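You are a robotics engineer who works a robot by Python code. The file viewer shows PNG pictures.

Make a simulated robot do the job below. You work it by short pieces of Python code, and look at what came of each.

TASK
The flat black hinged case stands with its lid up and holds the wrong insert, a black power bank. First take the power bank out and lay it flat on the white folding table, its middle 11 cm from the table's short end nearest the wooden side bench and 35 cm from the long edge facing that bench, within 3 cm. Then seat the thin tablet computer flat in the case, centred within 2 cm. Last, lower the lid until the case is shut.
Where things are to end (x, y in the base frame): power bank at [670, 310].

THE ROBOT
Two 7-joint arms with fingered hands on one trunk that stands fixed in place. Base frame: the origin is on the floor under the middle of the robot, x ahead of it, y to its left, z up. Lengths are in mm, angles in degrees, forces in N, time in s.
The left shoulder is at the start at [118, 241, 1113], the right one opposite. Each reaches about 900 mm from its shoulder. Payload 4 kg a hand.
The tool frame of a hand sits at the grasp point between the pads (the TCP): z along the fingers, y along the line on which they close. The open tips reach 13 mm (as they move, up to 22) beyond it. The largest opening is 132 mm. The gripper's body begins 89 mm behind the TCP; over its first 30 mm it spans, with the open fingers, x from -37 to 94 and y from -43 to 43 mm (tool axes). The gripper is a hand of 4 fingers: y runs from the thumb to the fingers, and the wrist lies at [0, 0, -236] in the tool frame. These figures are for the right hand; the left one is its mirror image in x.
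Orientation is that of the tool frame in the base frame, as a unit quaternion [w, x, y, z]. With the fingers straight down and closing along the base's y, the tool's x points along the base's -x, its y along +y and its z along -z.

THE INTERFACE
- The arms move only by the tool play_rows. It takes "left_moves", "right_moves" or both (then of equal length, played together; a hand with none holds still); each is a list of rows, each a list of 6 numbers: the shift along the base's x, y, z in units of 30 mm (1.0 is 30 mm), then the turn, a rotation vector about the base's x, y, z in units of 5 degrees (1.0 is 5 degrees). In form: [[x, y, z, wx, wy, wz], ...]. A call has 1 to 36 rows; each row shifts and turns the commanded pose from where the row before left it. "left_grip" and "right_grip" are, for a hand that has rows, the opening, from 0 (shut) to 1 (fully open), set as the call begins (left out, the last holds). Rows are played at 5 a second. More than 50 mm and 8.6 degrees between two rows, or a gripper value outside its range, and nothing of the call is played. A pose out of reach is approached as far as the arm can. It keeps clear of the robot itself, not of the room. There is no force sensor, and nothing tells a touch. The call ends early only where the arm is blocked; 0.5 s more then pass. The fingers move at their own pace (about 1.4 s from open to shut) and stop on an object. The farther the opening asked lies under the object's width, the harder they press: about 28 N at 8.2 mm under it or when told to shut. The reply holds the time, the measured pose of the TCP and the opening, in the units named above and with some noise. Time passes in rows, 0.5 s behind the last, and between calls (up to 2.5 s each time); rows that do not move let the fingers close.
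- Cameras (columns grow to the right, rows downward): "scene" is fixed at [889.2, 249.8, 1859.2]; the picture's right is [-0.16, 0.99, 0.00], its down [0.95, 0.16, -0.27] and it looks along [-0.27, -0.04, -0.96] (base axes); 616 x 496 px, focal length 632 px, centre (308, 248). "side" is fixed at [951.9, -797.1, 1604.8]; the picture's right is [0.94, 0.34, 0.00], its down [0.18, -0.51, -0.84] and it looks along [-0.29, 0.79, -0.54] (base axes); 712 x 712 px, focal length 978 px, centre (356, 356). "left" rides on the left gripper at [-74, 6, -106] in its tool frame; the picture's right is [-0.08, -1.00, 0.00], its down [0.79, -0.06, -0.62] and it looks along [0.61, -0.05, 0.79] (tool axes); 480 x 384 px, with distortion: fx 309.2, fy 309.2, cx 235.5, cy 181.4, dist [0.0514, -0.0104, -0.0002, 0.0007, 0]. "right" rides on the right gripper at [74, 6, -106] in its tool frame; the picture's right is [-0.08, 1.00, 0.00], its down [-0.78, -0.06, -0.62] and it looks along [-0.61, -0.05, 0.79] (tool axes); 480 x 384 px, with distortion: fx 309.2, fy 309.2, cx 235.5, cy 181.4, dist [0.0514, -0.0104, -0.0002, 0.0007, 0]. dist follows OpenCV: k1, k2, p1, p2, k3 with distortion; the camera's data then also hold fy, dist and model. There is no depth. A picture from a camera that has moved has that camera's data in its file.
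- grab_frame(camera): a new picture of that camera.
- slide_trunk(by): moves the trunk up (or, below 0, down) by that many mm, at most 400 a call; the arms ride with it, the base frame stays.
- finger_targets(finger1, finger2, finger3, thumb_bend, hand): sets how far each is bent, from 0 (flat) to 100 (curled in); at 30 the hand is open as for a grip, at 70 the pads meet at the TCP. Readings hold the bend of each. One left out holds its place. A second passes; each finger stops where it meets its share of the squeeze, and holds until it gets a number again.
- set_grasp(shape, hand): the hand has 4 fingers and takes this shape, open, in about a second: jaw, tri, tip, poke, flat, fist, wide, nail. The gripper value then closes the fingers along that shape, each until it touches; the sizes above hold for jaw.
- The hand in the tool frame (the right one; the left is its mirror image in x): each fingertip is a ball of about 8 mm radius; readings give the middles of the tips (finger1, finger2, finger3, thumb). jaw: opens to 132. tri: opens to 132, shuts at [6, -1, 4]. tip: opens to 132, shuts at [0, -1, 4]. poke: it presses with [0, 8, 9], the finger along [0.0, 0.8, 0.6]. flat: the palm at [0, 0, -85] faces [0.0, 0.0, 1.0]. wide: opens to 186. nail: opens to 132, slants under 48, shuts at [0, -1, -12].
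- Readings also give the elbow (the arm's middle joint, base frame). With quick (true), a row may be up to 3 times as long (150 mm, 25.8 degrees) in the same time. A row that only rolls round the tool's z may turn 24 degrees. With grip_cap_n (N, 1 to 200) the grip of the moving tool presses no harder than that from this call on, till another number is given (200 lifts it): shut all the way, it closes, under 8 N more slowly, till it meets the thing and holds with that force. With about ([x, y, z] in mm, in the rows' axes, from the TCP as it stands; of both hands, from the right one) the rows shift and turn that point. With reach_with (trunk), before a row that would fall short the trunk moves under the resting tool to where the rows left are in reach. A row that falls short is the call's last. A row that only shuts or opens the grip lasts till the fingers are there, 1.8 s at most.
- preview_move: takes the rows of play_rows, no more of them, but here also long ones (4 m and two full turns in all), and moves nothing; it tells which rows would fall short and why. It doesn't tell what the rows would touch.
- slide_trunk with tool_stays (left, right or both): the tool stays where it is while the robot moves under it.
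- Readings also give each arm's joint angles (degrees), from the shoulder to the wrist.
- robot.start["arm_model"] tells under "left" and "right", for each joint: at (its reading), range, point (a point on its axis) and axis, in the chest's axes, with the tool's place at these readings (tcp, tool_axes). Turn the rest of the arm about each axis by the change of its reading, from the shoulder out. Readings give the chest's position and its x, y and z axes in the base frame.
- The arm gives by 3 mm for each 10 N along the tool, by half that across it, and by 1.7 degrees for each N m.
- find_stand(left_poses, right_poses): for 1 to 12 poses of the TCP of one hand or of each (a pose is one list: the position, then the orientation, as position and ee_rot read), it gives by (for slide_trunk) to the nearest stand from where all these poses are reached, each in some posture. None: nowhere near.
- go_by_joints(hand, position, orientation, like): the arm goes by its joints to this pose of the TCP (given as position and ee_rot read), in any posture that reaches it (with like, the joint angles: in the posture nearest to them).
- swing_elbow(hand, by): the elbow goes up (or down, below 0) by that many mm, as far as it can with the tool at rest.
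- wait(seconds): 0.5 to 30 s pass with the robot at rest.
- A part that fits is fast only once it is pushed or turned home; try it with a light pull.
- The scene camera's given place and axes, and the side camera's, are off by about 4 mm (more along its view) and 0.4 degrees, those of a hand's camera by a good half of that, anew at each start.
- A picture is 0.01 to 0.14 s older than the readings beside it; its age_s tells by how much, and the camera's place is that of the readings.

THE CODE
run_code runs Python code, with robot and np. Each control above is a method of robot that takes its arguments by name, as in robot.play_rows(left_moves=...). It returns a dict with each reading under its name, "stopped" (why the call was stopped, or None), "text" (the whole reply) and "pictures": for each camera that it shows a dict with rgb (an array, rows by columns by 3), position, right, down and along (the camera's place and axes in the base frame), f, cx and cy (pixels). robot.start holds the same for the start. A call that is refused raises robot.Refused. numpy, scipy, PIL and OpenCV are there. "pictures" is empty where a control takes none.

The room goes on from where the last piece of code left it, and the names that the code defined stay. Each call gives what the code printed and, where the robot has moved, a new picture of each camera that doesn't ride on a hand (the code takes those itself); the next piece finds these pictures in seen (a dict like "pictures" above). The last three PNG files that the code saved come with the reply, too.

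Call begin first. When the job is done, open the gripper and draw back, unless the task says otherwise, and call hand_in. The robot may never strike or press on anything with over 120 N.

Request:
begin()

```text
The code runs in /workdir/runs/start0.
t: 0.0
left_position: [479.9, 418.2, 1125.1]
left_ee_rot: [0.0, -0.001, 1.0, -0.001]
left_finger_gap: 131.8
left_shape: jaw
left_bend: [30.0, 30.0, 30.0, 30.0]
left_fingertips: [[-23.7, 74.3, 4.9], [-0.2, 73.7, 5.3], [22.9, 74.4, 5.2], [-0.5, -75.1, 3.8]]
left_joint angles: [169.4, -15.2, -51.3, 99.4, 30.1, -76.8, 36.1]
left_elbow: [285.8, 172.1, 1405.6]
right_position: [514.2, -109.4, 1176.1]
right_ee_rot: [0.0, 0.001, 1.0, 0.0]
right_finger_gap: 132.1
right_shape: jaw
right_bend: [30.0, 30.0, 30.0, 30.0]
right_fingertips: [[22.9, 74.2, 5.1], [0.5, 73.9, 5.1], [-23.3, 74.1, 4.7], [-0.9, -74.4, 4.1]]
right_joint angles: [169.4, 18.0, 49.3, 88.7, -30.9, -86.9, -44.4]
right_elbow: [279.8, -323.7, 1404.3]
trunk travel left (down, up): [-129.0, 222.0]
chest position: [99.4, -0.5, 1118.3]
chest axes: [[0.9646, -0.0004, -0.2637], [0.0004, 1.0, 0.0], [0.2637, -0.0001, 0.9646]]
at 0 s; pictures: scene, side
```

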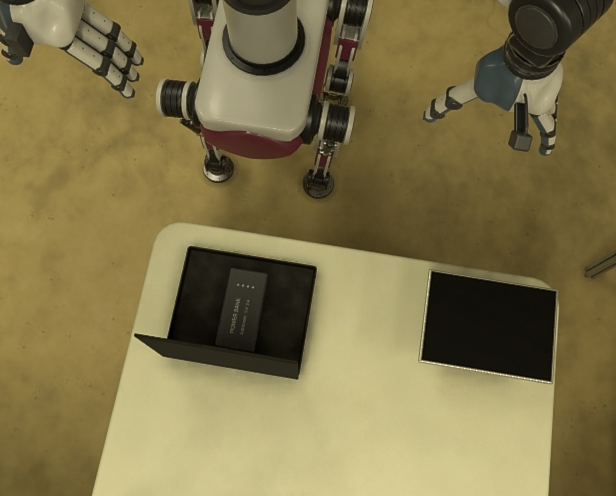

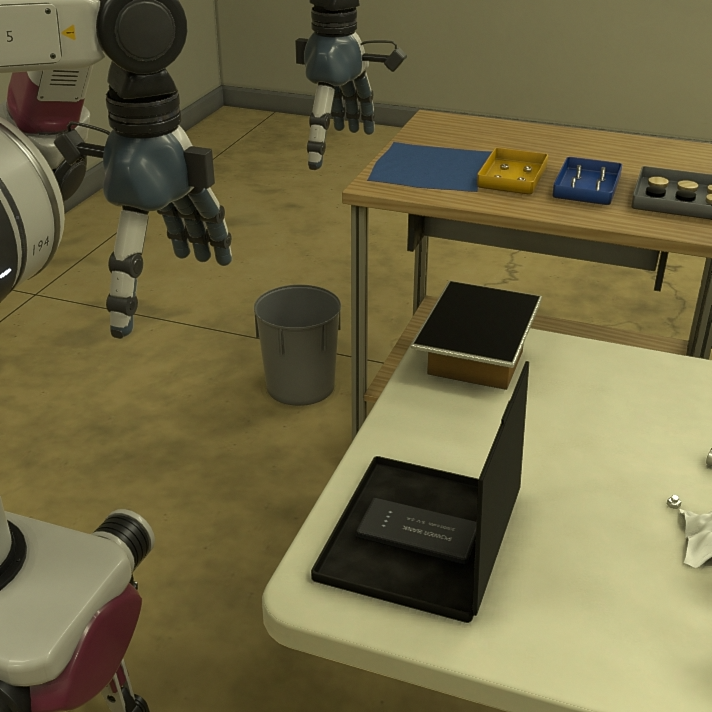

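```python
import numpy as np, cv2
from PIL import Image
print(robot.start.keys())
print(robot.start['text'] if 'text' in robot.start else '')
print(robot.start['arm_model'])
P={}
for c in ['scene','side','left','right']:
    r=robot.grab_frame(camera=c)
    print(r.keys())
    p=r['pictures'][c]
    P[c]=p
    print({k:v for k,v in p.items() if k!='rgb'})
    
def save(name,img,scale=1,crop=None,gamma=1):
    a=np.array(img)
    if crop: a=a[crop[1]:crop[3],crop[0]:crop[2]]
    if gamma!=1: a=(255*(a/255.)**gamma).astype(np.uint8)
    a=cv2.resize(a,None,fx=scale,fy=scale,interpolation=cv2.INTER_CUBIC)
    Image.fromarray(a).save(name)
save('l.png',P['left']['rgb'],2)
save('r.png',P['right']['rgb'],2)
save('sc.png',P['scene']['rgb'],2,gamma=0.6)
```

```text
dict_keys(['stopped', 'text', 't', 'left_position', 'left_ee_rot', 'left_finger_gap', 'left_shape', 'left_bend', 'left_fingertips', 'left_joint angles', 'left_elbow', 'right_position', 'right_ee_rot', 'right_finger_gap', 'right_shape', 'right_bend', 'right_fingertips', 'right_joint angles', 'right_elbow', 'trunk travel left (down, up)', 'chest position', 'chest axes', 'pictures', 'arm_model'])
t: 0.0
left_position: [479.9, 418.2, 1125.1]
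left_ee_rot: [0.0, -0.001, 1.0, -0.001]
left_finger_gap: 131.8
left_shape: jaw
left_bend: [30.0, 30.0, 30.0, 30.0]
left_fingertips: [[-23.7, 74.3, 4.9], [-0.2, 73.7, 5.3], [22.9, 74.4, 5.2], [-0.5, -75.1, 3.8]]
left_joint angles: [169.4, -15.2, -51.3, 99.4, 30.1, -76.8, 36.1]
left_elbow: [285.8, 172.1, 1405.6]
right_position: [514.2, -109.4, 1176.1]
right_ee_rot: [0.0, 0.001, 1.0, 0.0]
right_finger_gap: 132.1
right_shape: jaw
right_bend: [30.0, 30.0, 30.0, 30.0]
right_fingertips: [[22.9, 74.2, 5.1], [0.5, 73.9, 5.1], [-23.3, 74.1, 4.7], [-0.9, -74.4, 4.1]]
right_joint angles: [169.4, 18.0, 49.3, 88.7, -30.9, -86.9, -44.4]
right_elbow: [279.8, -323.7, 1404.3]
trunk travel left (down, up): [-129.0, 222.0]
chest position: [99.4, -0.5, 1118.3]
chest axes: [[0.9646, -0.0004, -0.2637], [0.0004, 1.0, 0.0], [0.2637, -0.0001, 0.9646]]
{'left': {'at': [169.44, -15.18, -51.32, 99.36, 30.06, -76.78, 36.15], 'range': [[-66.0, 170.0], [-23.0, 147.0], [-147.0, 147.0], [2.0, 144.0], [-164.0, 164.0], [-115.0, 115.0], [-172.0, 172.0]], 'point': [[20.0, 170.2, 0.0], [20.0, 241.2, 0.0], [38.2, 214.2, 97.7], [100.5, 174.2, 328.2], [171.3, 249.8, 350.2], [303.7, 419.1, 335.3], [318.2, 419.1, 282.3]], 'axis': [[0.0, -1.0, 0.0], [-0.9831, 0.0, 0.1832], [-0.1768, 0.2619, -0.9488], [-0.7374, 0.6032, 0.3039], [-0.6144, -0.7859, 0.0689], [0.7787, -0.5901, 0.213], [-0.2639, -0.0001, 0.9646]], 'slides': [False, False, False, False, False, False, False], 'tcp': [366.1, 419.1, 107.3], 'tool_axes': [[-0.9646, 0.0003, -0.2639], [0.0003, 1.0, 0.0002], [0.2639, 0.0001, -0.9646]]}, 'right': {'at': [169.4, 18.04, 49.31, 88.68, -30.9, -86.92, -44.36], 'range': [[-66.0, 170.0], [-23.0, 147.0], [-147.0, 147.0], [2.0, 144.0], [-164.0, 164.0], [-115.0, 115.0], [-172.0, 172.0]], 'point': [[20.0, -170.2, 0.0], [20.0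, -241.2, 0.0], [38.0, -273.1, 96.2], [100.8, -325.6, 324.1], [175.4, -263.2, 365.9], [323.6, -109.4, 394.4], [338.1, -109.4, 341.4]], 'axis': [[0.0, -1.0, 0.0], [0.9829, 0.0, -0.1839], [0.1749, -0.3098, 0.9346], [-0.7081, 0.6199, 0.338], [0.6879, 0.7136, 0.1324], [0.6893, -0.6995, 0.1885], [0.2638, 0.0, -0.9646]], 'slides': [False, False, False, False, False, False, False], 'tcp': [386.0, -109.4, 166.5], 'tool_axes': [[-0.9646, 0.0005, -0.2638], [0.0005, 1.0, 0.0002], [0.2638, 0.0, -0.9646]]}}
dict_keys(['stopped', 'text', 'taken', 'pictures'])
{'position': array([ 889.2,  249.8, 1859.2]), 'right': array([-0.1631,  0.9866,  0.    ]), 'down': array([ 0.949 ,  0.1569, -0.2736]), 'along': array([-0.27  , -0.0446, -0.9618]), 'f': 632.2, 'cx': 308.0, 'cy': 248.0, 'age_s': 0.108}
dict_keys(['stopped', 'text', 'taken', 'pictures'])
{'position': array([ 951.9, -797.1, 1604.8]), 'right': array([0.9409, 0.3388, 0.    ]), 'down': array([ 0.1823, -0.5061, -0.843 ]), 'along': array([-0.2856,  0.7931, -0.538 ]), 'f': 978.1, 'cx': 356.0, 'cy': 356.0, 'age_s': 0.061}
dict_keys(['stopped', 'text', 'taken', 'pictures'])
{'position': array([ 553.7,  424.8, 1232.4]), 'right': array([ 0.0766, -0.9971, -0.0012]), 'down': array([-0.7849, -0.0611,  0.6165]), 'along': array([-0.6148, -0.0463, -0.7873]), 'f': 309.2, 'cx': 235.5, 'cy': 181.4, 'fy': 309.2, 'dist': array([ 0.0514, -0.0104, -0.0002,  0.0007,  0.    ]), 'model': 'radial', 'age_s': 0.033}
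dict_keys(['stopped', 'text', 'taken', 'pictures'])
{'position': array([ 441.1, -105. , 1282.8]), 'right': array([7.790e-02, 9.969e-01, 2.000e-04]), 'down': array([ 0.7847, -0.0615,  0.6168]), 'along': array([ 0.6149, -0.0479, -0.7871]), 'f': 309.2, 'cx': 235.5, 'cy': 181.4, 'fy': 309.2, 'dist': array([ 0.0514, -0.0104, -0.0002,  0.0007,  0.    ]), 'model': 'radial', 'age_s': 0.022}
at 0 s; pictures: l.png, r.png, sc.png
```

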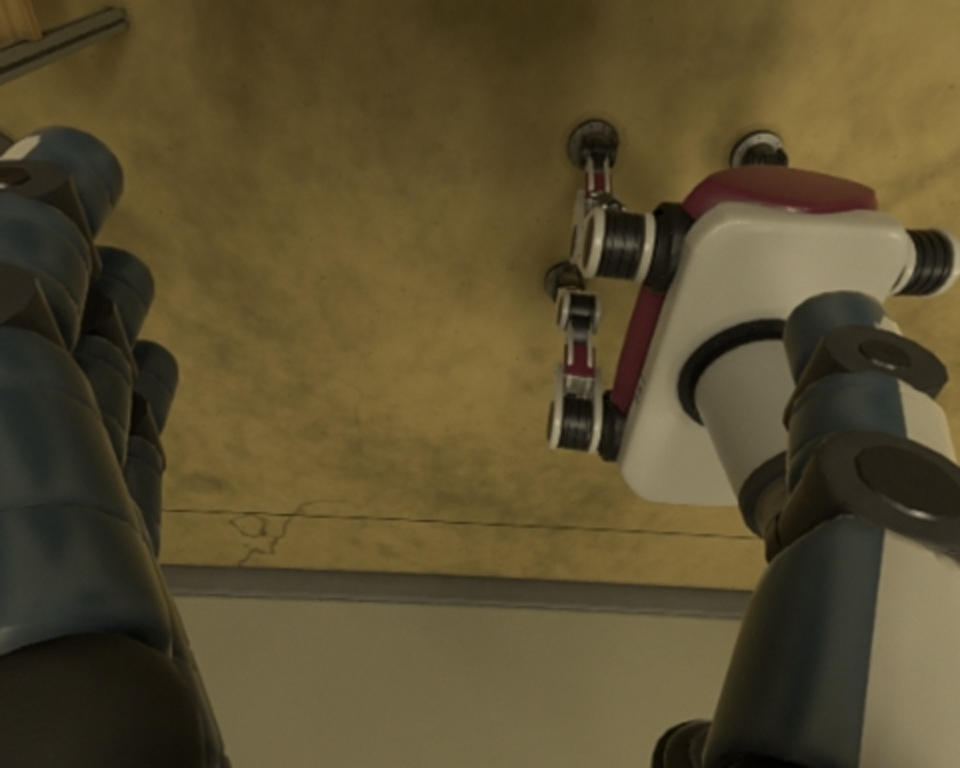

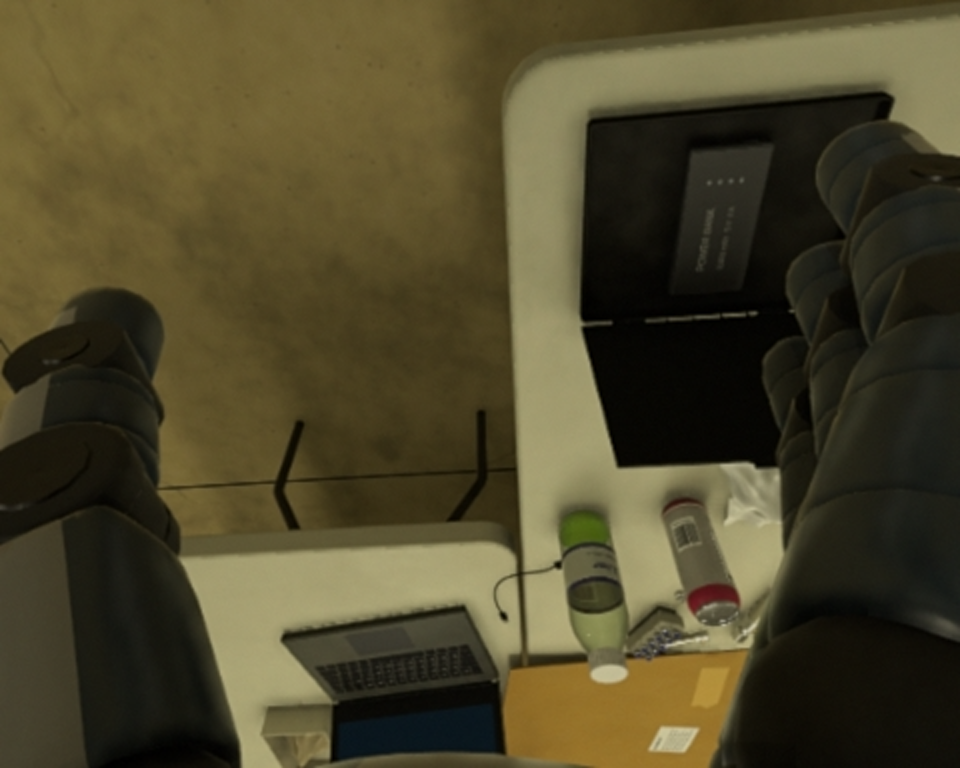

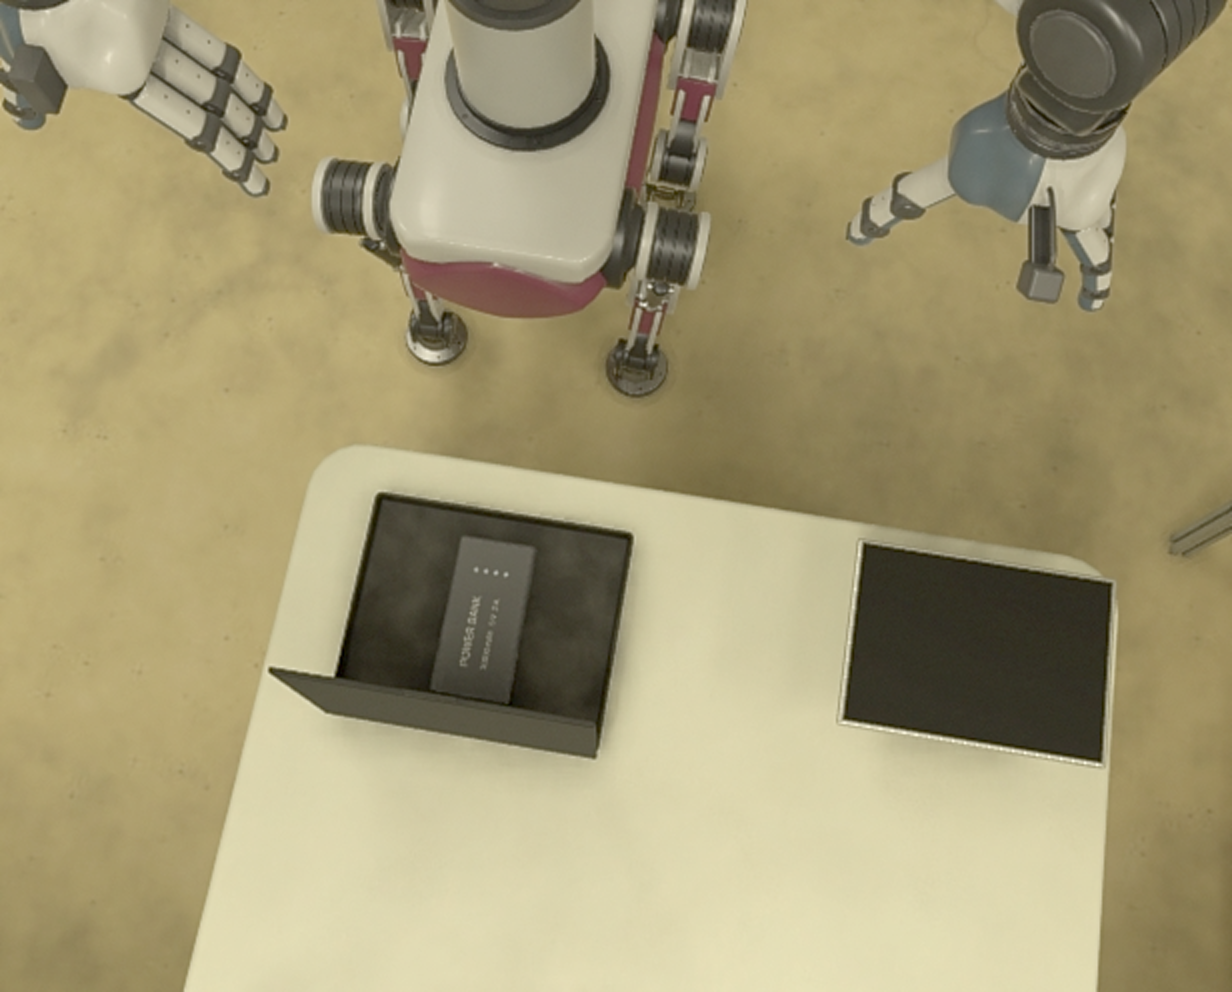

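```python
def zoom(name,img,crop,scale=5,gamma=0.6,step=10):
    a=np.array(img)[crop[1]:crop[3],crop[0]:crop[2]]
    if gamma!=1: a=(255*(a/255.)**gamma).astype(np.uint8)
    a=cv2.resize(a,None,fx=scale,fy=scale,interpolation=cv2.INTER_CUBIC)
    a=np.ascontiguousarray(a)
    for x in range((crop[0]//step+1)*step,crop[2],step):
        X=int((x-crop[0]+0.5)*scale)
        cv2.line(a,(X,0),(X,8),(255,0,0),1)
        if (x//step)%2==0: cv2.putText(a,str(x),(X-12,20),cv2.FONT_HERSHEY_SIMPLEX,0.4,(255,0,0),1)
    for y in range((crop[1]//step+1)*step,crop[3],step):
        Y=int((y-crop[1]+0.5)*scale)
        cv2.line(a,(0,Y),(8,Y),(255,0,0),1)
        if (y//step)%2==0: cv2.putText(a,str(y),(10,Y+4),cv2.FONT_HERSHEY_SIMPLEX,0.4,(255,0,0),1)
    Image.fromarray(a).save(name)
zoom('a.png',P['scene']['rgb'],(120,230,340,400),5)
zoom('b.png',P['side']['rgb'],(300,350,550,630),4)
zoom('c.png',P['side']['rgb'],(390,270,570,410),6)
```

```text
at 0 s; pictures: a.png, b.png, c.png
```

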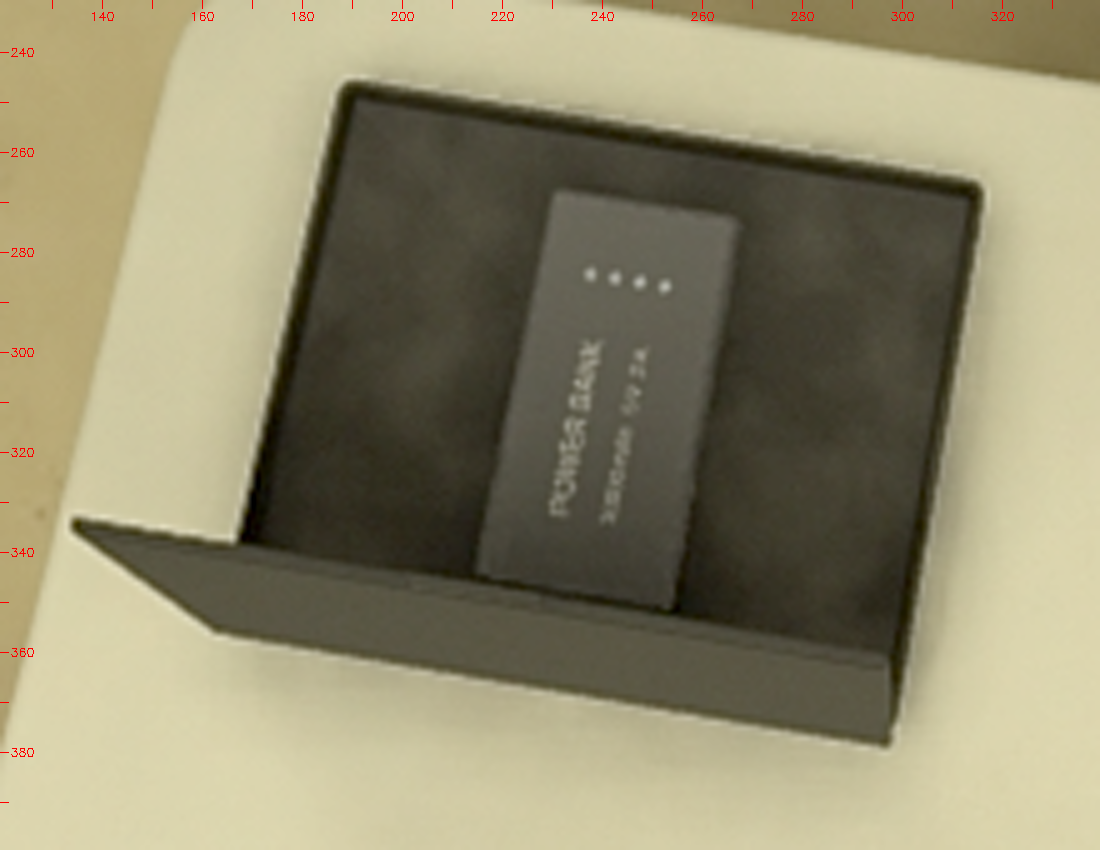

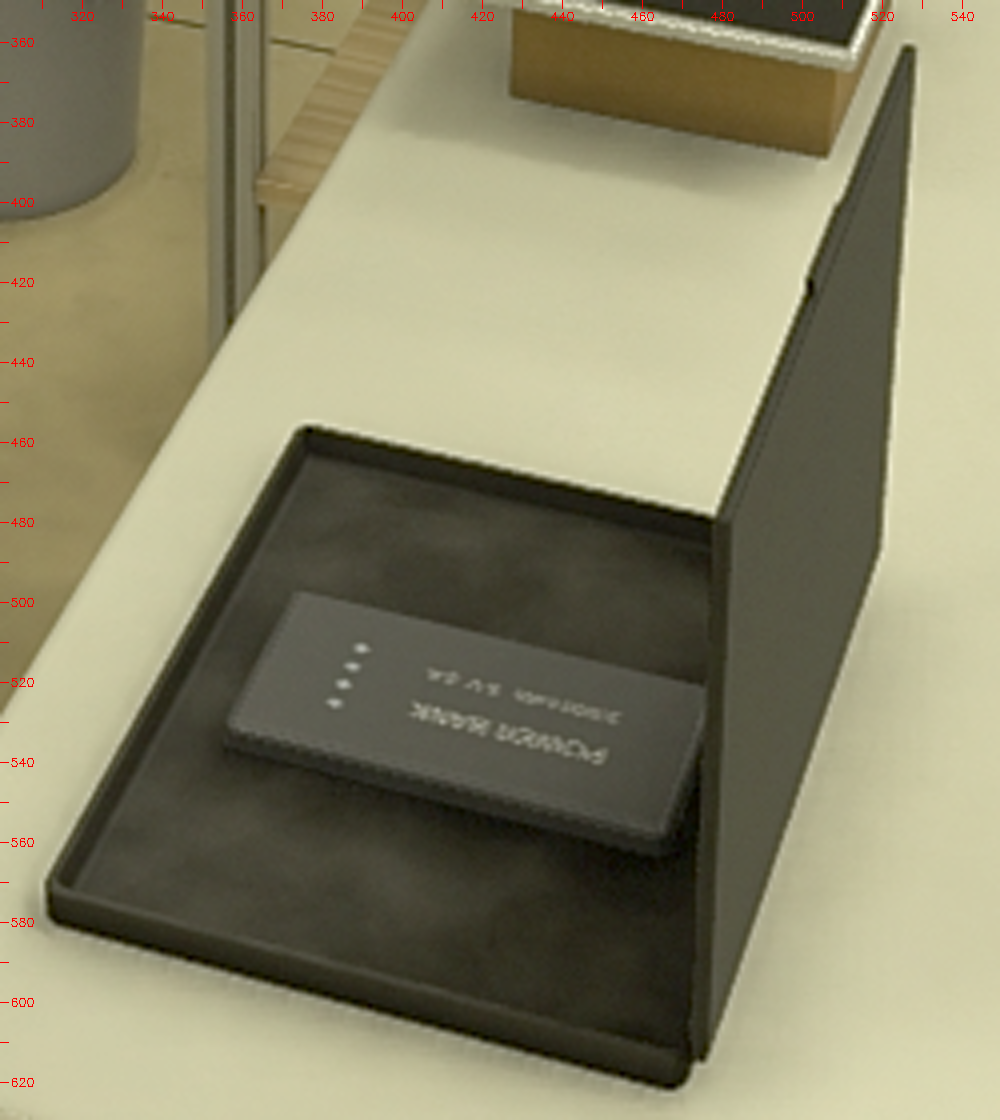

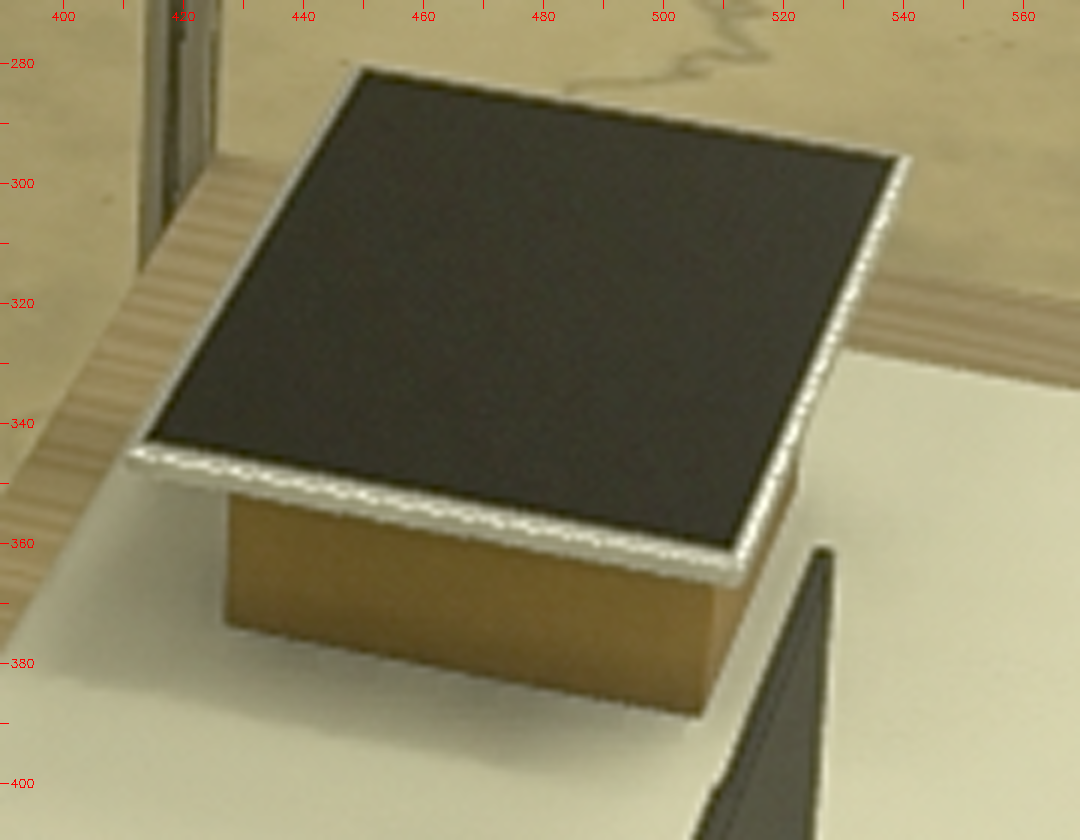

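```python
def ray(p,uv):
    u,v=uv
    if 'dist' in p:
        K=np.array([[p['f'],0,p['cx']],[0,p['fy'],p['cy']],[0,0,1]])
        x,y=cv2.undistortPoints(np.array([[[u,v]]],float),K,np.array(p['dist']))[0,0]
    else:
        x=(u-p['cx'])/p['f']; y=(v-p['cy'])/p['f']
    d=x*np.array(p['right'])+y*np.array(p['down'])+np.array(p['along'])
    return np.array(p['position'],float),d/np.linalg.norm(d)
def tri(*obs):
    A=np.zeros((3,3));b=np.zeros(3)
    rs=[ray(p,uv) for p,uv in obs]
    for o,d in rs:
        M=np.eye(3)-np.outer(d,d);A+=M;b+=M@o
    X=np.linalg.solve(A,b)
    res=[np.linalg.norm(np.cross(X-o,d)) for o,d in rs]
    return np.round(X,1),np.round(res,1)
def onz(p,uv,z):
    o,d=ray(p,uv);return np.round(o+d*(z-o[2])/d[2],1)
def proj(p,X):
    X=np.array(X,float)-p['position']
    c=np.array([X@p['right'],X@p['down'],X@p['along']])
    x,y=c[0]/c[2],c[1]/c[2]
    if 'dist' in p:
        k1,k2,p1,p2,k3=p['dist'];r2=x*x+y*y
        f=1+k1*r2+k2*r2*r2
        x,y=x*f+2*p1*x*y+p2*(r2+2*x*x),y*f+p1*(r2+2*y*y)+2*p2*x*y
    return np.array([p['cx']+p['f']*x,p['cy']+p['f']*y])
def zp(crop,scale,X,Y): return (crop[0]+X/scale-0.5,crop[1]+Y/scale-0.5)
A=lambda X,Y: zp((120,230),5,X,Y)
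B=lambda X,Y: zp((300,350),4,X,Y)
C=lambda X,Y: zp((390,270),6,X,Y)
sc,sd=P['scene'],P['side']
R=lambda X,Y: zp((0,0),2,X,Y)
print('case near right top',tri((sc,A(340,80)),(sd,B(45,885))))
print('case near left top',tri((sc,A(985,182)),(sd,B(300,424))))
print('lid top right',tri((sc,A(70,522)),(sd,B(725,520))))
print('lid top left',tri((sc,A(890,660)),(sd,B(912,45))))
print('lid bot right',tri((sc,A(217,632)),(sd,B(706,1060))))
print('lid bot left',tri((sc,A(890,746)),(sd,B(882,548))))
print('pb nr',tri((sc,A(553,188)),(sd,B(225,725))))
print('pb nl',tri((sc,A(742,217)),(sd,B(297,590))))
print('pb led',tri((sc,A(591,274)),(sd,B(335,703))),tri((sc,A(665,287)),(sd,B(361,648))))
print('pb led',tri((sc,A(591,274)),(sd,B(335,703)),(P['right'],R(709,183))),tri((sc,A(665,287)),(sd,B(361,648)),(P['right'],R(742,180))))
print('tab nr',tri((sc,R(861,540)),(sd,C(127,450))))
print('tab nl',tri((sc,R(1115,580)),(sd,C(360,65))))
print('tab fl',tri((sc,R(1104,767)),(sd,C(912,155))))
print('tab fr',tri((sc,R(838,723)),(sd,C(742,562))))
zoom('a.png',P['scene']['rgb'],(400,250,580,400),6)
zoom('b.png',P['right']['rgb'],(240,20,460,260),4,gamma=0.45)
```

```text
case near right top (array([612.4, -17.2, 758.6]), array([1.1, 1.1]))
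case near left top (array([611.8, 219.4, 757.4]), array([1.4, 1.4]))
lid top right (array([805.1, -17.6, 954.5]), array([2.9, 2.9]))
lid top left (array([805.6, 220.7, 955.9]), array([3., 3.]))
lid bot right (array([814.1, -16.8, 757.8]), array([2., 2.]))
lid bot left (array([814.9, 219.2, 759.9]), array([2.5, 2.5]))
pb nr (array([639.3,  66.8, 758.3]), array([1.2, 1.2]))
pb nl (array([639.2, 135.7, 758. ]), array([1.6, 1.6]))
pb led (array([668.8,  86.6, 759.7]), array([1.5, 1.5])) (array([668.9, 113.4, 760.1]), array([1.2, 1.2]))
pb led (array([668.5,  85.6, 758.8]), array([1.6, 2.2, 2. ])) (array([668.5, 112.8, 759. ]), array([1.1, 2. , 1.7]))
tab nr (array([603.6, 410.8, 825.2]), array([1., 1.]))
tab nl (array([605.4, 622.4, 829. ]), array([2.1, 2.1]))
tab fl (array([760.2, 622.4, 829.2]), array([2.5, 2.5]))
tab fr (array([759.6, 409.1, 827. ]), array([2., 2.]))
at 0 s; pictures: a.png, b.png
```

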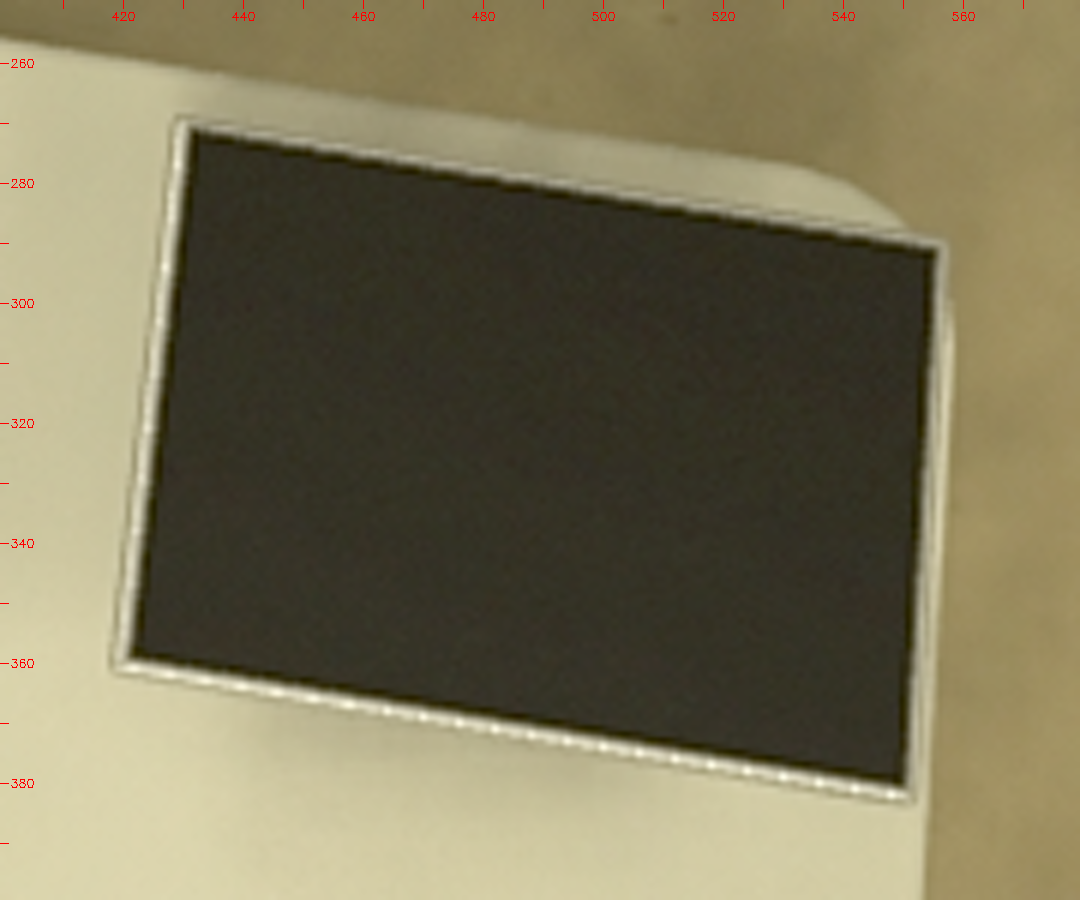

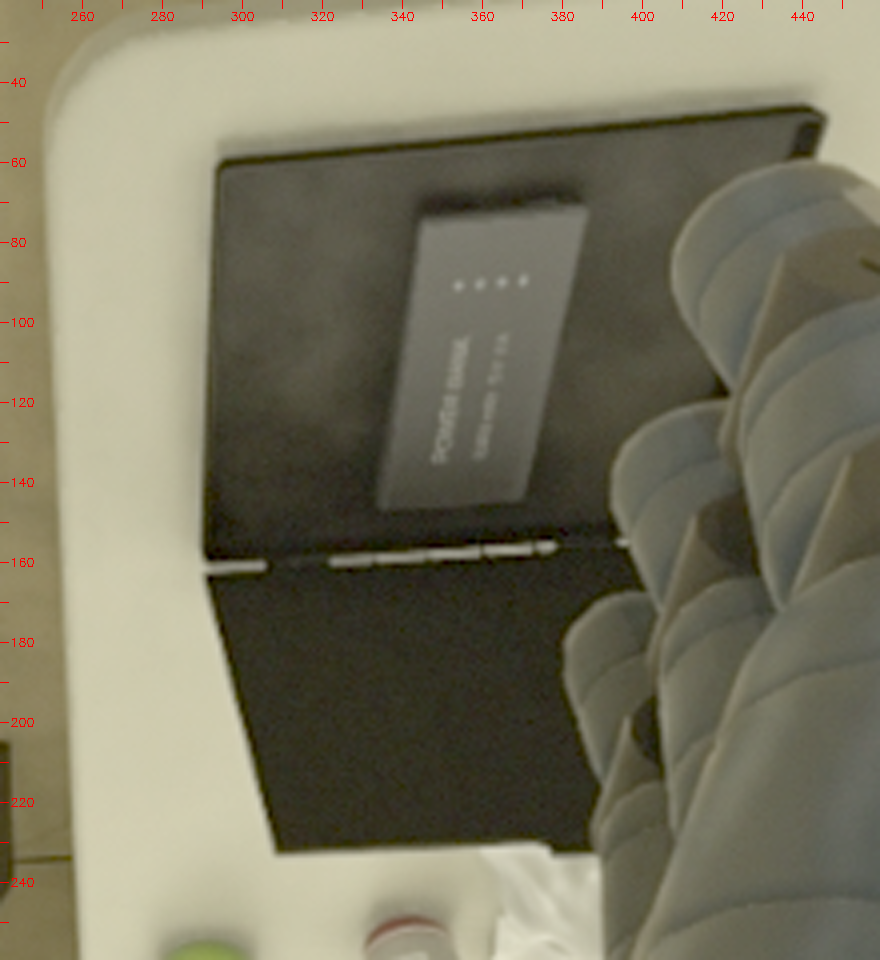

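```python
from scipy.spatial.transform import Rotation as Rot
def q2R(q): return Rot.from_quat([q[1],q[2],q[3],q[0]])
def R2q(r):
    x,y,z,w=r.as_quat(); return [float(w),float(x),float(y),float(z)]
DOWN=q2R([0,0,1,0])
def yaw(a): return Rot.from_euler('z',a,degrees=True)*DOWN
S=dict(robot.start)
def upd(r):
    global S
    for k,v in r.items():
        if k not in('pictures',): S[k]=v
    if r.get('stopped'): print('STOPPED:',r['stopped'])
    return r
def pose(h): return np.array(S[h+'_position'],float),q2R(S[h+'_ee_rot'])
def show(h):
    p,r=pose(h)
    print(h,'t',S['t'],'pos',p,'q',S[h+'_ee_rot'],'gap',S[h+'_finger_gap'],'bend',S[h+'_bend'],'\n  tips',S[h+'_fingertips'],'\n  j',S[h+'_joint angles'],'elbow',S[h+'_elbow'],'chest',S['chest position'])
def tips(h):
    p,r=pose(h); return np.round(p+r.apply(np.array(S[h+'_fingertips'])),1)
CMD={h:pose(h) for h in('left','right')}
def mkrows(p0,r0,p1,r1,step=30,astep=6):
    d=np.array(p1,float)-p0; w=(r1*r0.inv()).as_rotvec(degrees=True)
    n=int(max(1,np.ceil(np.linalg.norm(d)/step-1e-6),np.ceil(np.linalg.norm(w)/astep-1e-6)))
    return [[float(x) for x in list(d/n/30)+list(w/n/5)]]*n
def preview(h,*wps):
    p0,r0=pose(h);rows=[]
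    for p1,r1 in wps:
        rows+=mkrows(p0,r0,p1,r1,150,30);p0,r0=np.array(p1,float),r1
    r=robot.preview_move(**{h+'_moves':rows}); print(r['text']); return r
preview('right',([705,101,1000],yaw(0)),([705,101,755],yaw(0)),([705,101,850],yaw(0)),([665,310,850],yaw(0)),([665,310,750],yaw(0)))
print(robot.find_stand(right_poses=[[705,101,755,0,0,1,0],[665,310,750,0,0,1,0]]))
for a in (180,):
    print(robot.find_stand(left_poses=[[705,101,755]+R2q(yaw(a)),[665,310,750]+R2q(yaw(a))]))
for a in (90,-90):
    print(a);preview('left',([600,500,1000],yaw(a)),([682,516,830],yaw(a)),([682,516,900],yaw(a)),([700,101,900],yaw(a)),([710,101,755],yaw(a)))
# table edges
for uv in [(160,233),(200,223),(330,245),(420,259),(500,273),(556,330),(553,400),(550,490),(140,300),(95,490)]:
    print(uv,onz(sc,uv,742))
```

```text
right hand would fall short: row 3, 4, 5, 6, 7, 8, 9 (row 3: the arm would meet the robot's body; short by 61.0 mm and 0.0 degrees; no clear posture reaches the last pose from here; with reach_with the robot looks for a place from which the rows are in reach)
right fingertips at the last pose, as now bent (base frame): [[642.0, 384.0, 746.0], [665.0, 384.0, 746.0], [688.0, 384.0, 746.0], [666.0, 235.0, 747.0]]
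{'stopped': None, 'text': 'by: None', 'by': None, 'pictures': {}}
{'stopped': None, 'text': 'by: -100.0', 'by': -100.0, 'pictures': {}}
90
left hand would fall short: row 8, 9, 10 (row 8: the arm would meet the robot's body; short by 103.0 mm and 0.0 degrees; another posture of the arm reaches the last pose; with reach_with the robot looks for a place from which the rows are in reach)
left fingertips at the last pose, as now bent (base frame): [[636.0, 125.0, 750.0], [636.0, 102.0, 750.0], [636.0, 79.0, 750.0], [786.0, 102.0, 751.0]]
-90
every row is in reach
left fingertips at the last pose, as now bent (base frame): [[784.0, 79.0, 750.0], [784.0, 102.0, 750.0], [784.0, 125.0, 750.0], [634.0, 102.0, 751.0]]
(160, 233) [591.8 -76.8 742. ]
(200, 223) [560.7  -7.9 742. ]
(330, 245) [563.3 237.  742. ]
(420, 259) [562.8 403.4 742. ]
(500, 273) [565.3 549.9 742. ]
(556, 330) [653.  656.2 742. ]
(553, 400) [775. 658. 742.]
(550, 490) [921.5 661.6 742. ]
(140, 300) [720.5 -83.7 742. ]
(95, 490) [1044.5  -82.2  742. ]
at 0 s; pictures: scene, side
```

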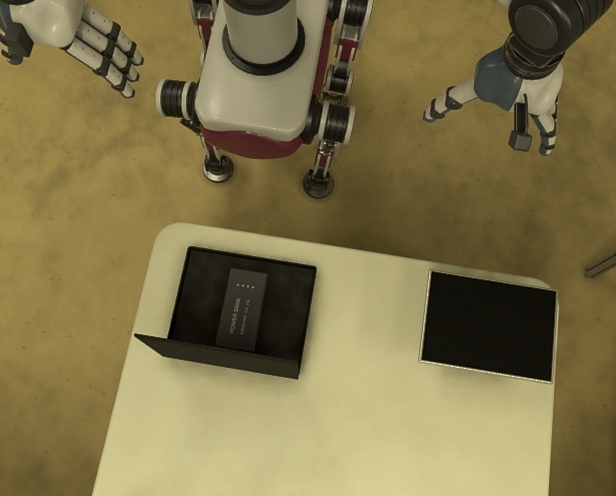

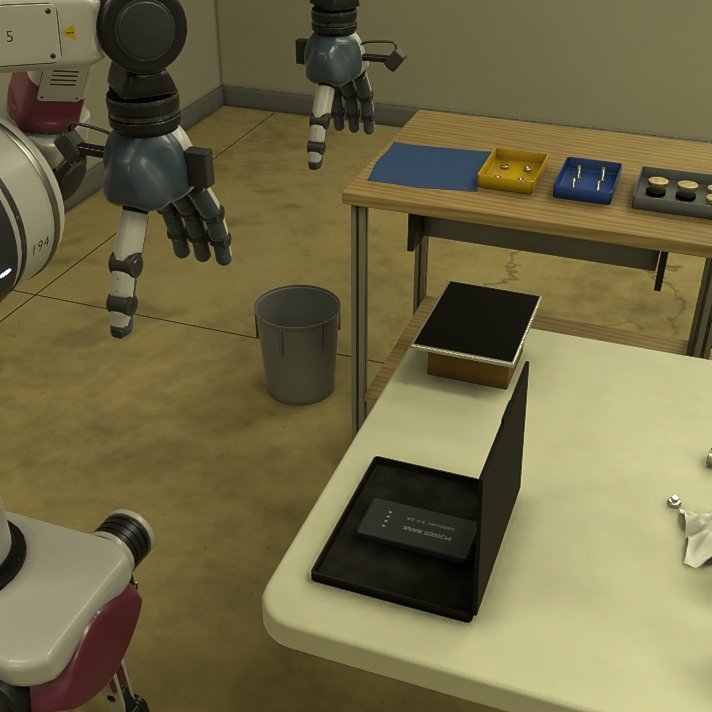

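```python
preview('left',([560,400,1100],yaw(-90)),([620,250,1050],yaw(-179.9)),([705,101,1000],yaw(-179.9)),([705,101,755],yaw(-179.9)),([705,101,850],yaw(-179.9)),([665,310,850],yaw(-179.9)),([665,310,750],yaw(-179.9)))
preview('left',([620,250,1050],yaw(0)),([685,101,1000],yaw(0)),([685,101,755],yaw(0)),([685,101,850],yaw(0)),([645,310,850],yaw(0)),([645,310,750],yaw(0)))
for a in (0,180):
    print(a,robot.find_stand(left_poses=[[705,101,755]+R2q(yaw(a)),[705,101,900]+R2q(yaw(a)),[665,310,750]+R2q(yaw(a))])['text'])
for a in (90,-90):
    print(a,robot.find_stand(left_poses=[[682,516,830]+R2q(yaw(a)),[682,516,900]+R2q(yaw(a)),[710,101,900]+R2q(yaw(a)),[710,101,745]+R2q(yaw(a))])['text'])
```

```text
every row is in reach
left fingertips at the last pose, as now bent (base frame): [[642.0, 237.0, 745.0], [665.0, 237.0, 745.0], [688.0, 237.0, 745.0], [665.0, 387.0, 746.0]]
every row is in reach
left fingertips at the last pose, as now bent (base frame): [[668.0, 385.0, 745.0], [645.0, 385.0, 745.0], [622.0, 385.0, 745.0], [645.0, 235.0, 746.0]]
0 by: -100.0
180 by: -100.0
90 by: -100.0
-90 by: -100.0
at 0 s; pictures: scene, side
```

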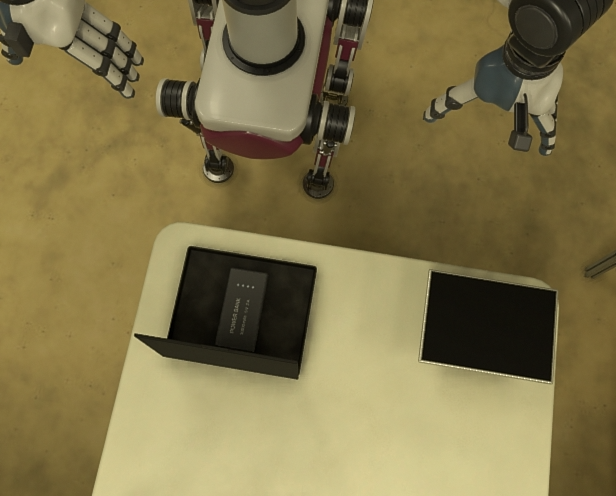

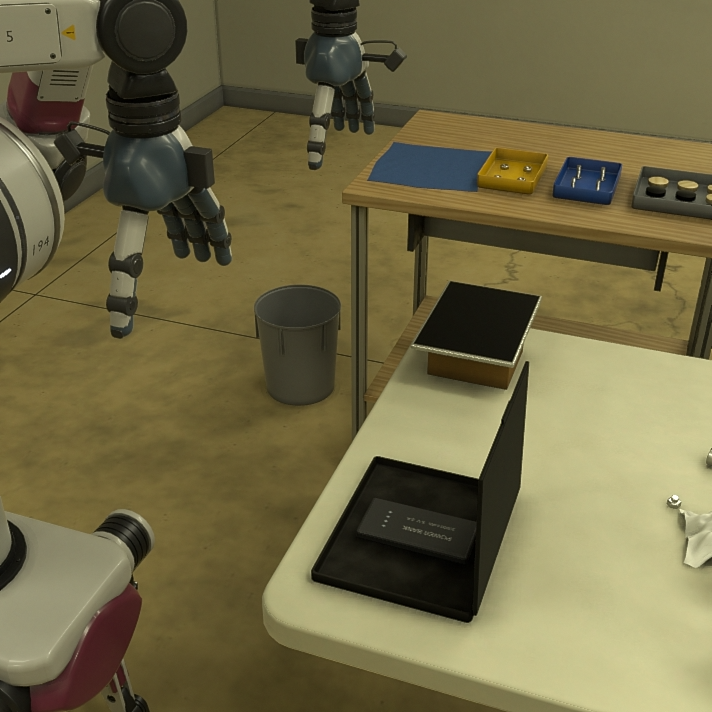

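```python
def go(h,p=None,r=None,grip=None,step=30,astep=6,cap=None,hold=0,quiet=False,frommeas=False,**kw):
    p0,r0=pose(h) if frommeas else CMD[h]
    p1=p0 if p is None else np.array(p,float); r1=r0 if r is None else r
    rows=mkrows(p0,r0,p1,r1,step,astep)+[[0]*6]*hold
    res=None
    while rows:
        a={h+'_moves':rows[:36]};rows=rows[36:]
        if grip is not None: a[h+'_grip']=grip
        if cap is not None: a['grip_cap_n']=cap
        a.update(kw)
        res=upd(robot.play_rows(**a))
        if res['stopped']:
            print(res['text']);CMD[h]=pose(h);return res
    CMD[h]=(p1,r1)
    pm,rm=pose(h)
    if not quiet: print(h,'t',S['t'],'at',pm,'err',np.round(pm-p1,1),'rot err',np.round((rm*r1.inv()).as_rotvec(degrees=True),1),'gap',S[h+'_finger_gap'])
    return res
def grab(c): return robot.grab_frame(camera=c)['pictures'][c]
r=go('right',[480,-260,1176],yaw(0))
print(r['text'])
r=upd(robot.slide_trunk(by=-100));print(r['text'])
CMD={h:pose(h) for h in('left','right')}
```

```text
right t 1.8 at [ 480.1 -259.5 1175.8] err [ 0.1  0.5 -0.2] rot err [0. 0. 0.] gap 132.1
t: 1.8
left_position: [480.1, 418.7, 1124.6]
left_ee_rot: [0.0, -0.001, 1.0, -0.001]
left_finger_gap: 131.8
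left_shape: jaw
left_bend: [30.0, 30.0, 30.0, 30.0]
left_fingertips: [[-23.7, 74.3, 4.9], [-0.2, 73.7, 5.3], [22.9, 74.4, 5.2], [-0.5, -75.1, 3.8]]
left_joint angles: [169.3, -15.2, -51.2, 99.3, 30.1, -76.7, 36.2]
left_elbow: [282.3, 174.1, 1406.1]
right_position: [480.1, -259.5, 1175.8]
right_ee_rot: [0.0, 0.0, 1.0, 0.0]
right_finger_gap: 132.1
right_shape: jaw
right_bend: [30.0, 30.0, 30.0, 30.0]
right_fingertips: [[22.9, 74.2, 5.1], [0.5, 73.9, 5.1], [-23.3, 74.1, 4.7], [-0.9, -74.4, 4.1]]
right_joint angles: [164.0, 47.0, 63.6, 100.4, -49.5, -102.6, -41.3]
right_elbow: [259.5, -473.1, 1323.8]
right joints allow a turn about the tool's z of: [210.0, -140.0]
trunk travel left (down, up): [-129.0, 222.0]
chest position: [98.3, 1.1, 1118.0]
chest axes: [[0.9649, -0.0002, -0.2625], [0.0, 1.0, -0.0006], [0.2625, 0.0005, 0.9649]]
t: 3.1
left_position: [512.2, 421.0, 1011.0]
left_ee_rot: [-0.076, 0.0, 0.997, -0.001]
left_finger_gap: 131.8
left_shape: jaw
left_bend: [30.0, 30.0, 30.0, 30.0]
left_fingertips: [[-23.7, 74.3, 4.9], [-0.2, 73.7, 5.3], [22.9, 74.4, 5.2], [-0.5, -75.1, 3.8]]
left_joint angles: [169.7, -17.4, -55.3, 100.8, 32.9, -78.4, 32.4]
left_elbow: [376.0, 161.6, 1310.4]
left hand out of reach, approached as far as the arm can: row 1 (row 1: the arm would meet the robot's body; short by 41.0 mm and 0.0 degrees)
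right_position: [479.1, -259.9, 1118.7]
right_ee_rot: [0.001, 0.0, 1.0, -0.001]
right_finger_gap: 132.1
right_shape: jaw
right_bend: [30.0, 30.0, 30.0, 30.0]
right_fingertips: [[22.9, 74.2, 5.1], [0.5, 73.9, 5.1], [-23.3, 74.1, 4.7], [-0.9, -74.4, 4.1]]
right_joint angles: [170.2, 52.4, 76.4, 107.2, -49.4, -108.7, -32.3]
right_elbow: [302.6, -494.3, 1233.1]
trunk travel left (down, up): [-70.0, 281.0]
chest position: [142.8, 0.2, 1058.4]
chest axes: [[0.8992, 0.0, -0.4375], [0.0001, 1.0, 0.0], [0.4375, 0.0, 0.8992]]
the left hand was carried 32.0 mm aside
at 3 s; pictures: scene, side
```

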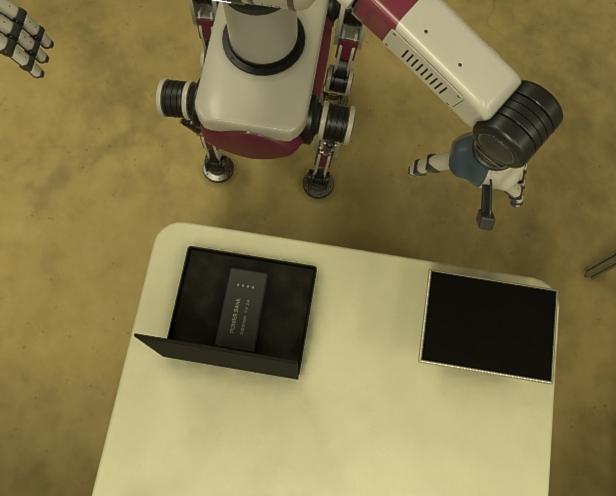

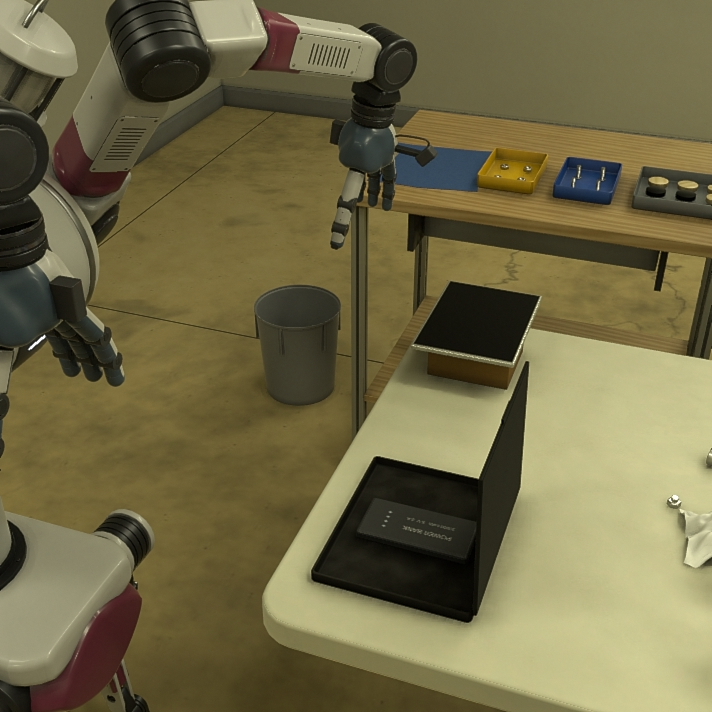

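```python
Y180=yaw(-179.9)
preview('left',([620,430,1000],yaw(-90)),([640,250,1000],Y180),([640,101,950],Y180),([705,101,755],Y180),([705,101,850],Y180),([665,310,850],Y180),([665,310,750],Y180))
go('left',[620,430,1000],yaw(-90))
L1=grab('left')
go('left',[640,250,1000],Y180)
L2=grab('left')
go('left',[640,101,950],Y180)
L3=grab('left')
show('left')
save('a.png',L1['rgb'],2,gamma=0.6);save('b.png',L2['rgb'],2,gamma=0.6);save('c.png',L3['rgb'],2,gamma=0.6)
```

```text
left hand would fall short: row 6, 7, 8, 9, 10, 11, 12, 13 (row 6: the arm would meet the robot's body; short by 31.0 mm and 15.0 degrees; another posture of the arm reaches the last pose; with reach_with the robot looks for a place from which the rows are in reach)
left fingertips at the last pose, as now bent (base frame): [[643.0, 234.0, 743.0], [666.0, 234.0, 743.0], [689.0, 234.0, 743.0], [666.0, 384.0, 744.0]]
left t 7.0 at [621.6 428.6 998.1] err [ 1.6 -1.4 -1.9] rot err [ 0.1 -0.2 -0. ] gap 131.8
left t 9.0 at [629.9 344.9 998.2] err [-10.1  94.9  -1.8] rot err [ 0.  -0.2 48.1] gap 131.8
left t 9.5 at [630.2 344.9 997.8] err [ -9.8 243.9  47.8] rot err [ 0.  -0.2 48.1] gap 131.8
left t 9.5 pos [630.2 344.9 997.8] q [0.0, 0.913, 0.408, 0.002] gap 131.8 bend [30.0, 30.0, 30.0, 30.0] 
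  tips [[-23.7, 74.3, 4.9], [-0.2, 73.7, 5.3], [22.9, 74.4, 5.2], [-0.5, -75.1, 3.8]] 
  j [169.5, -16.9, -39.9, 89.3, 36.1, -72.7, -81.6] elbow [382.8, 161.1, 1302.9] chest [143.6, 0.8, 1058.2]
at 9 s; pictures: scene, side, a.png, b.png, c.png
```

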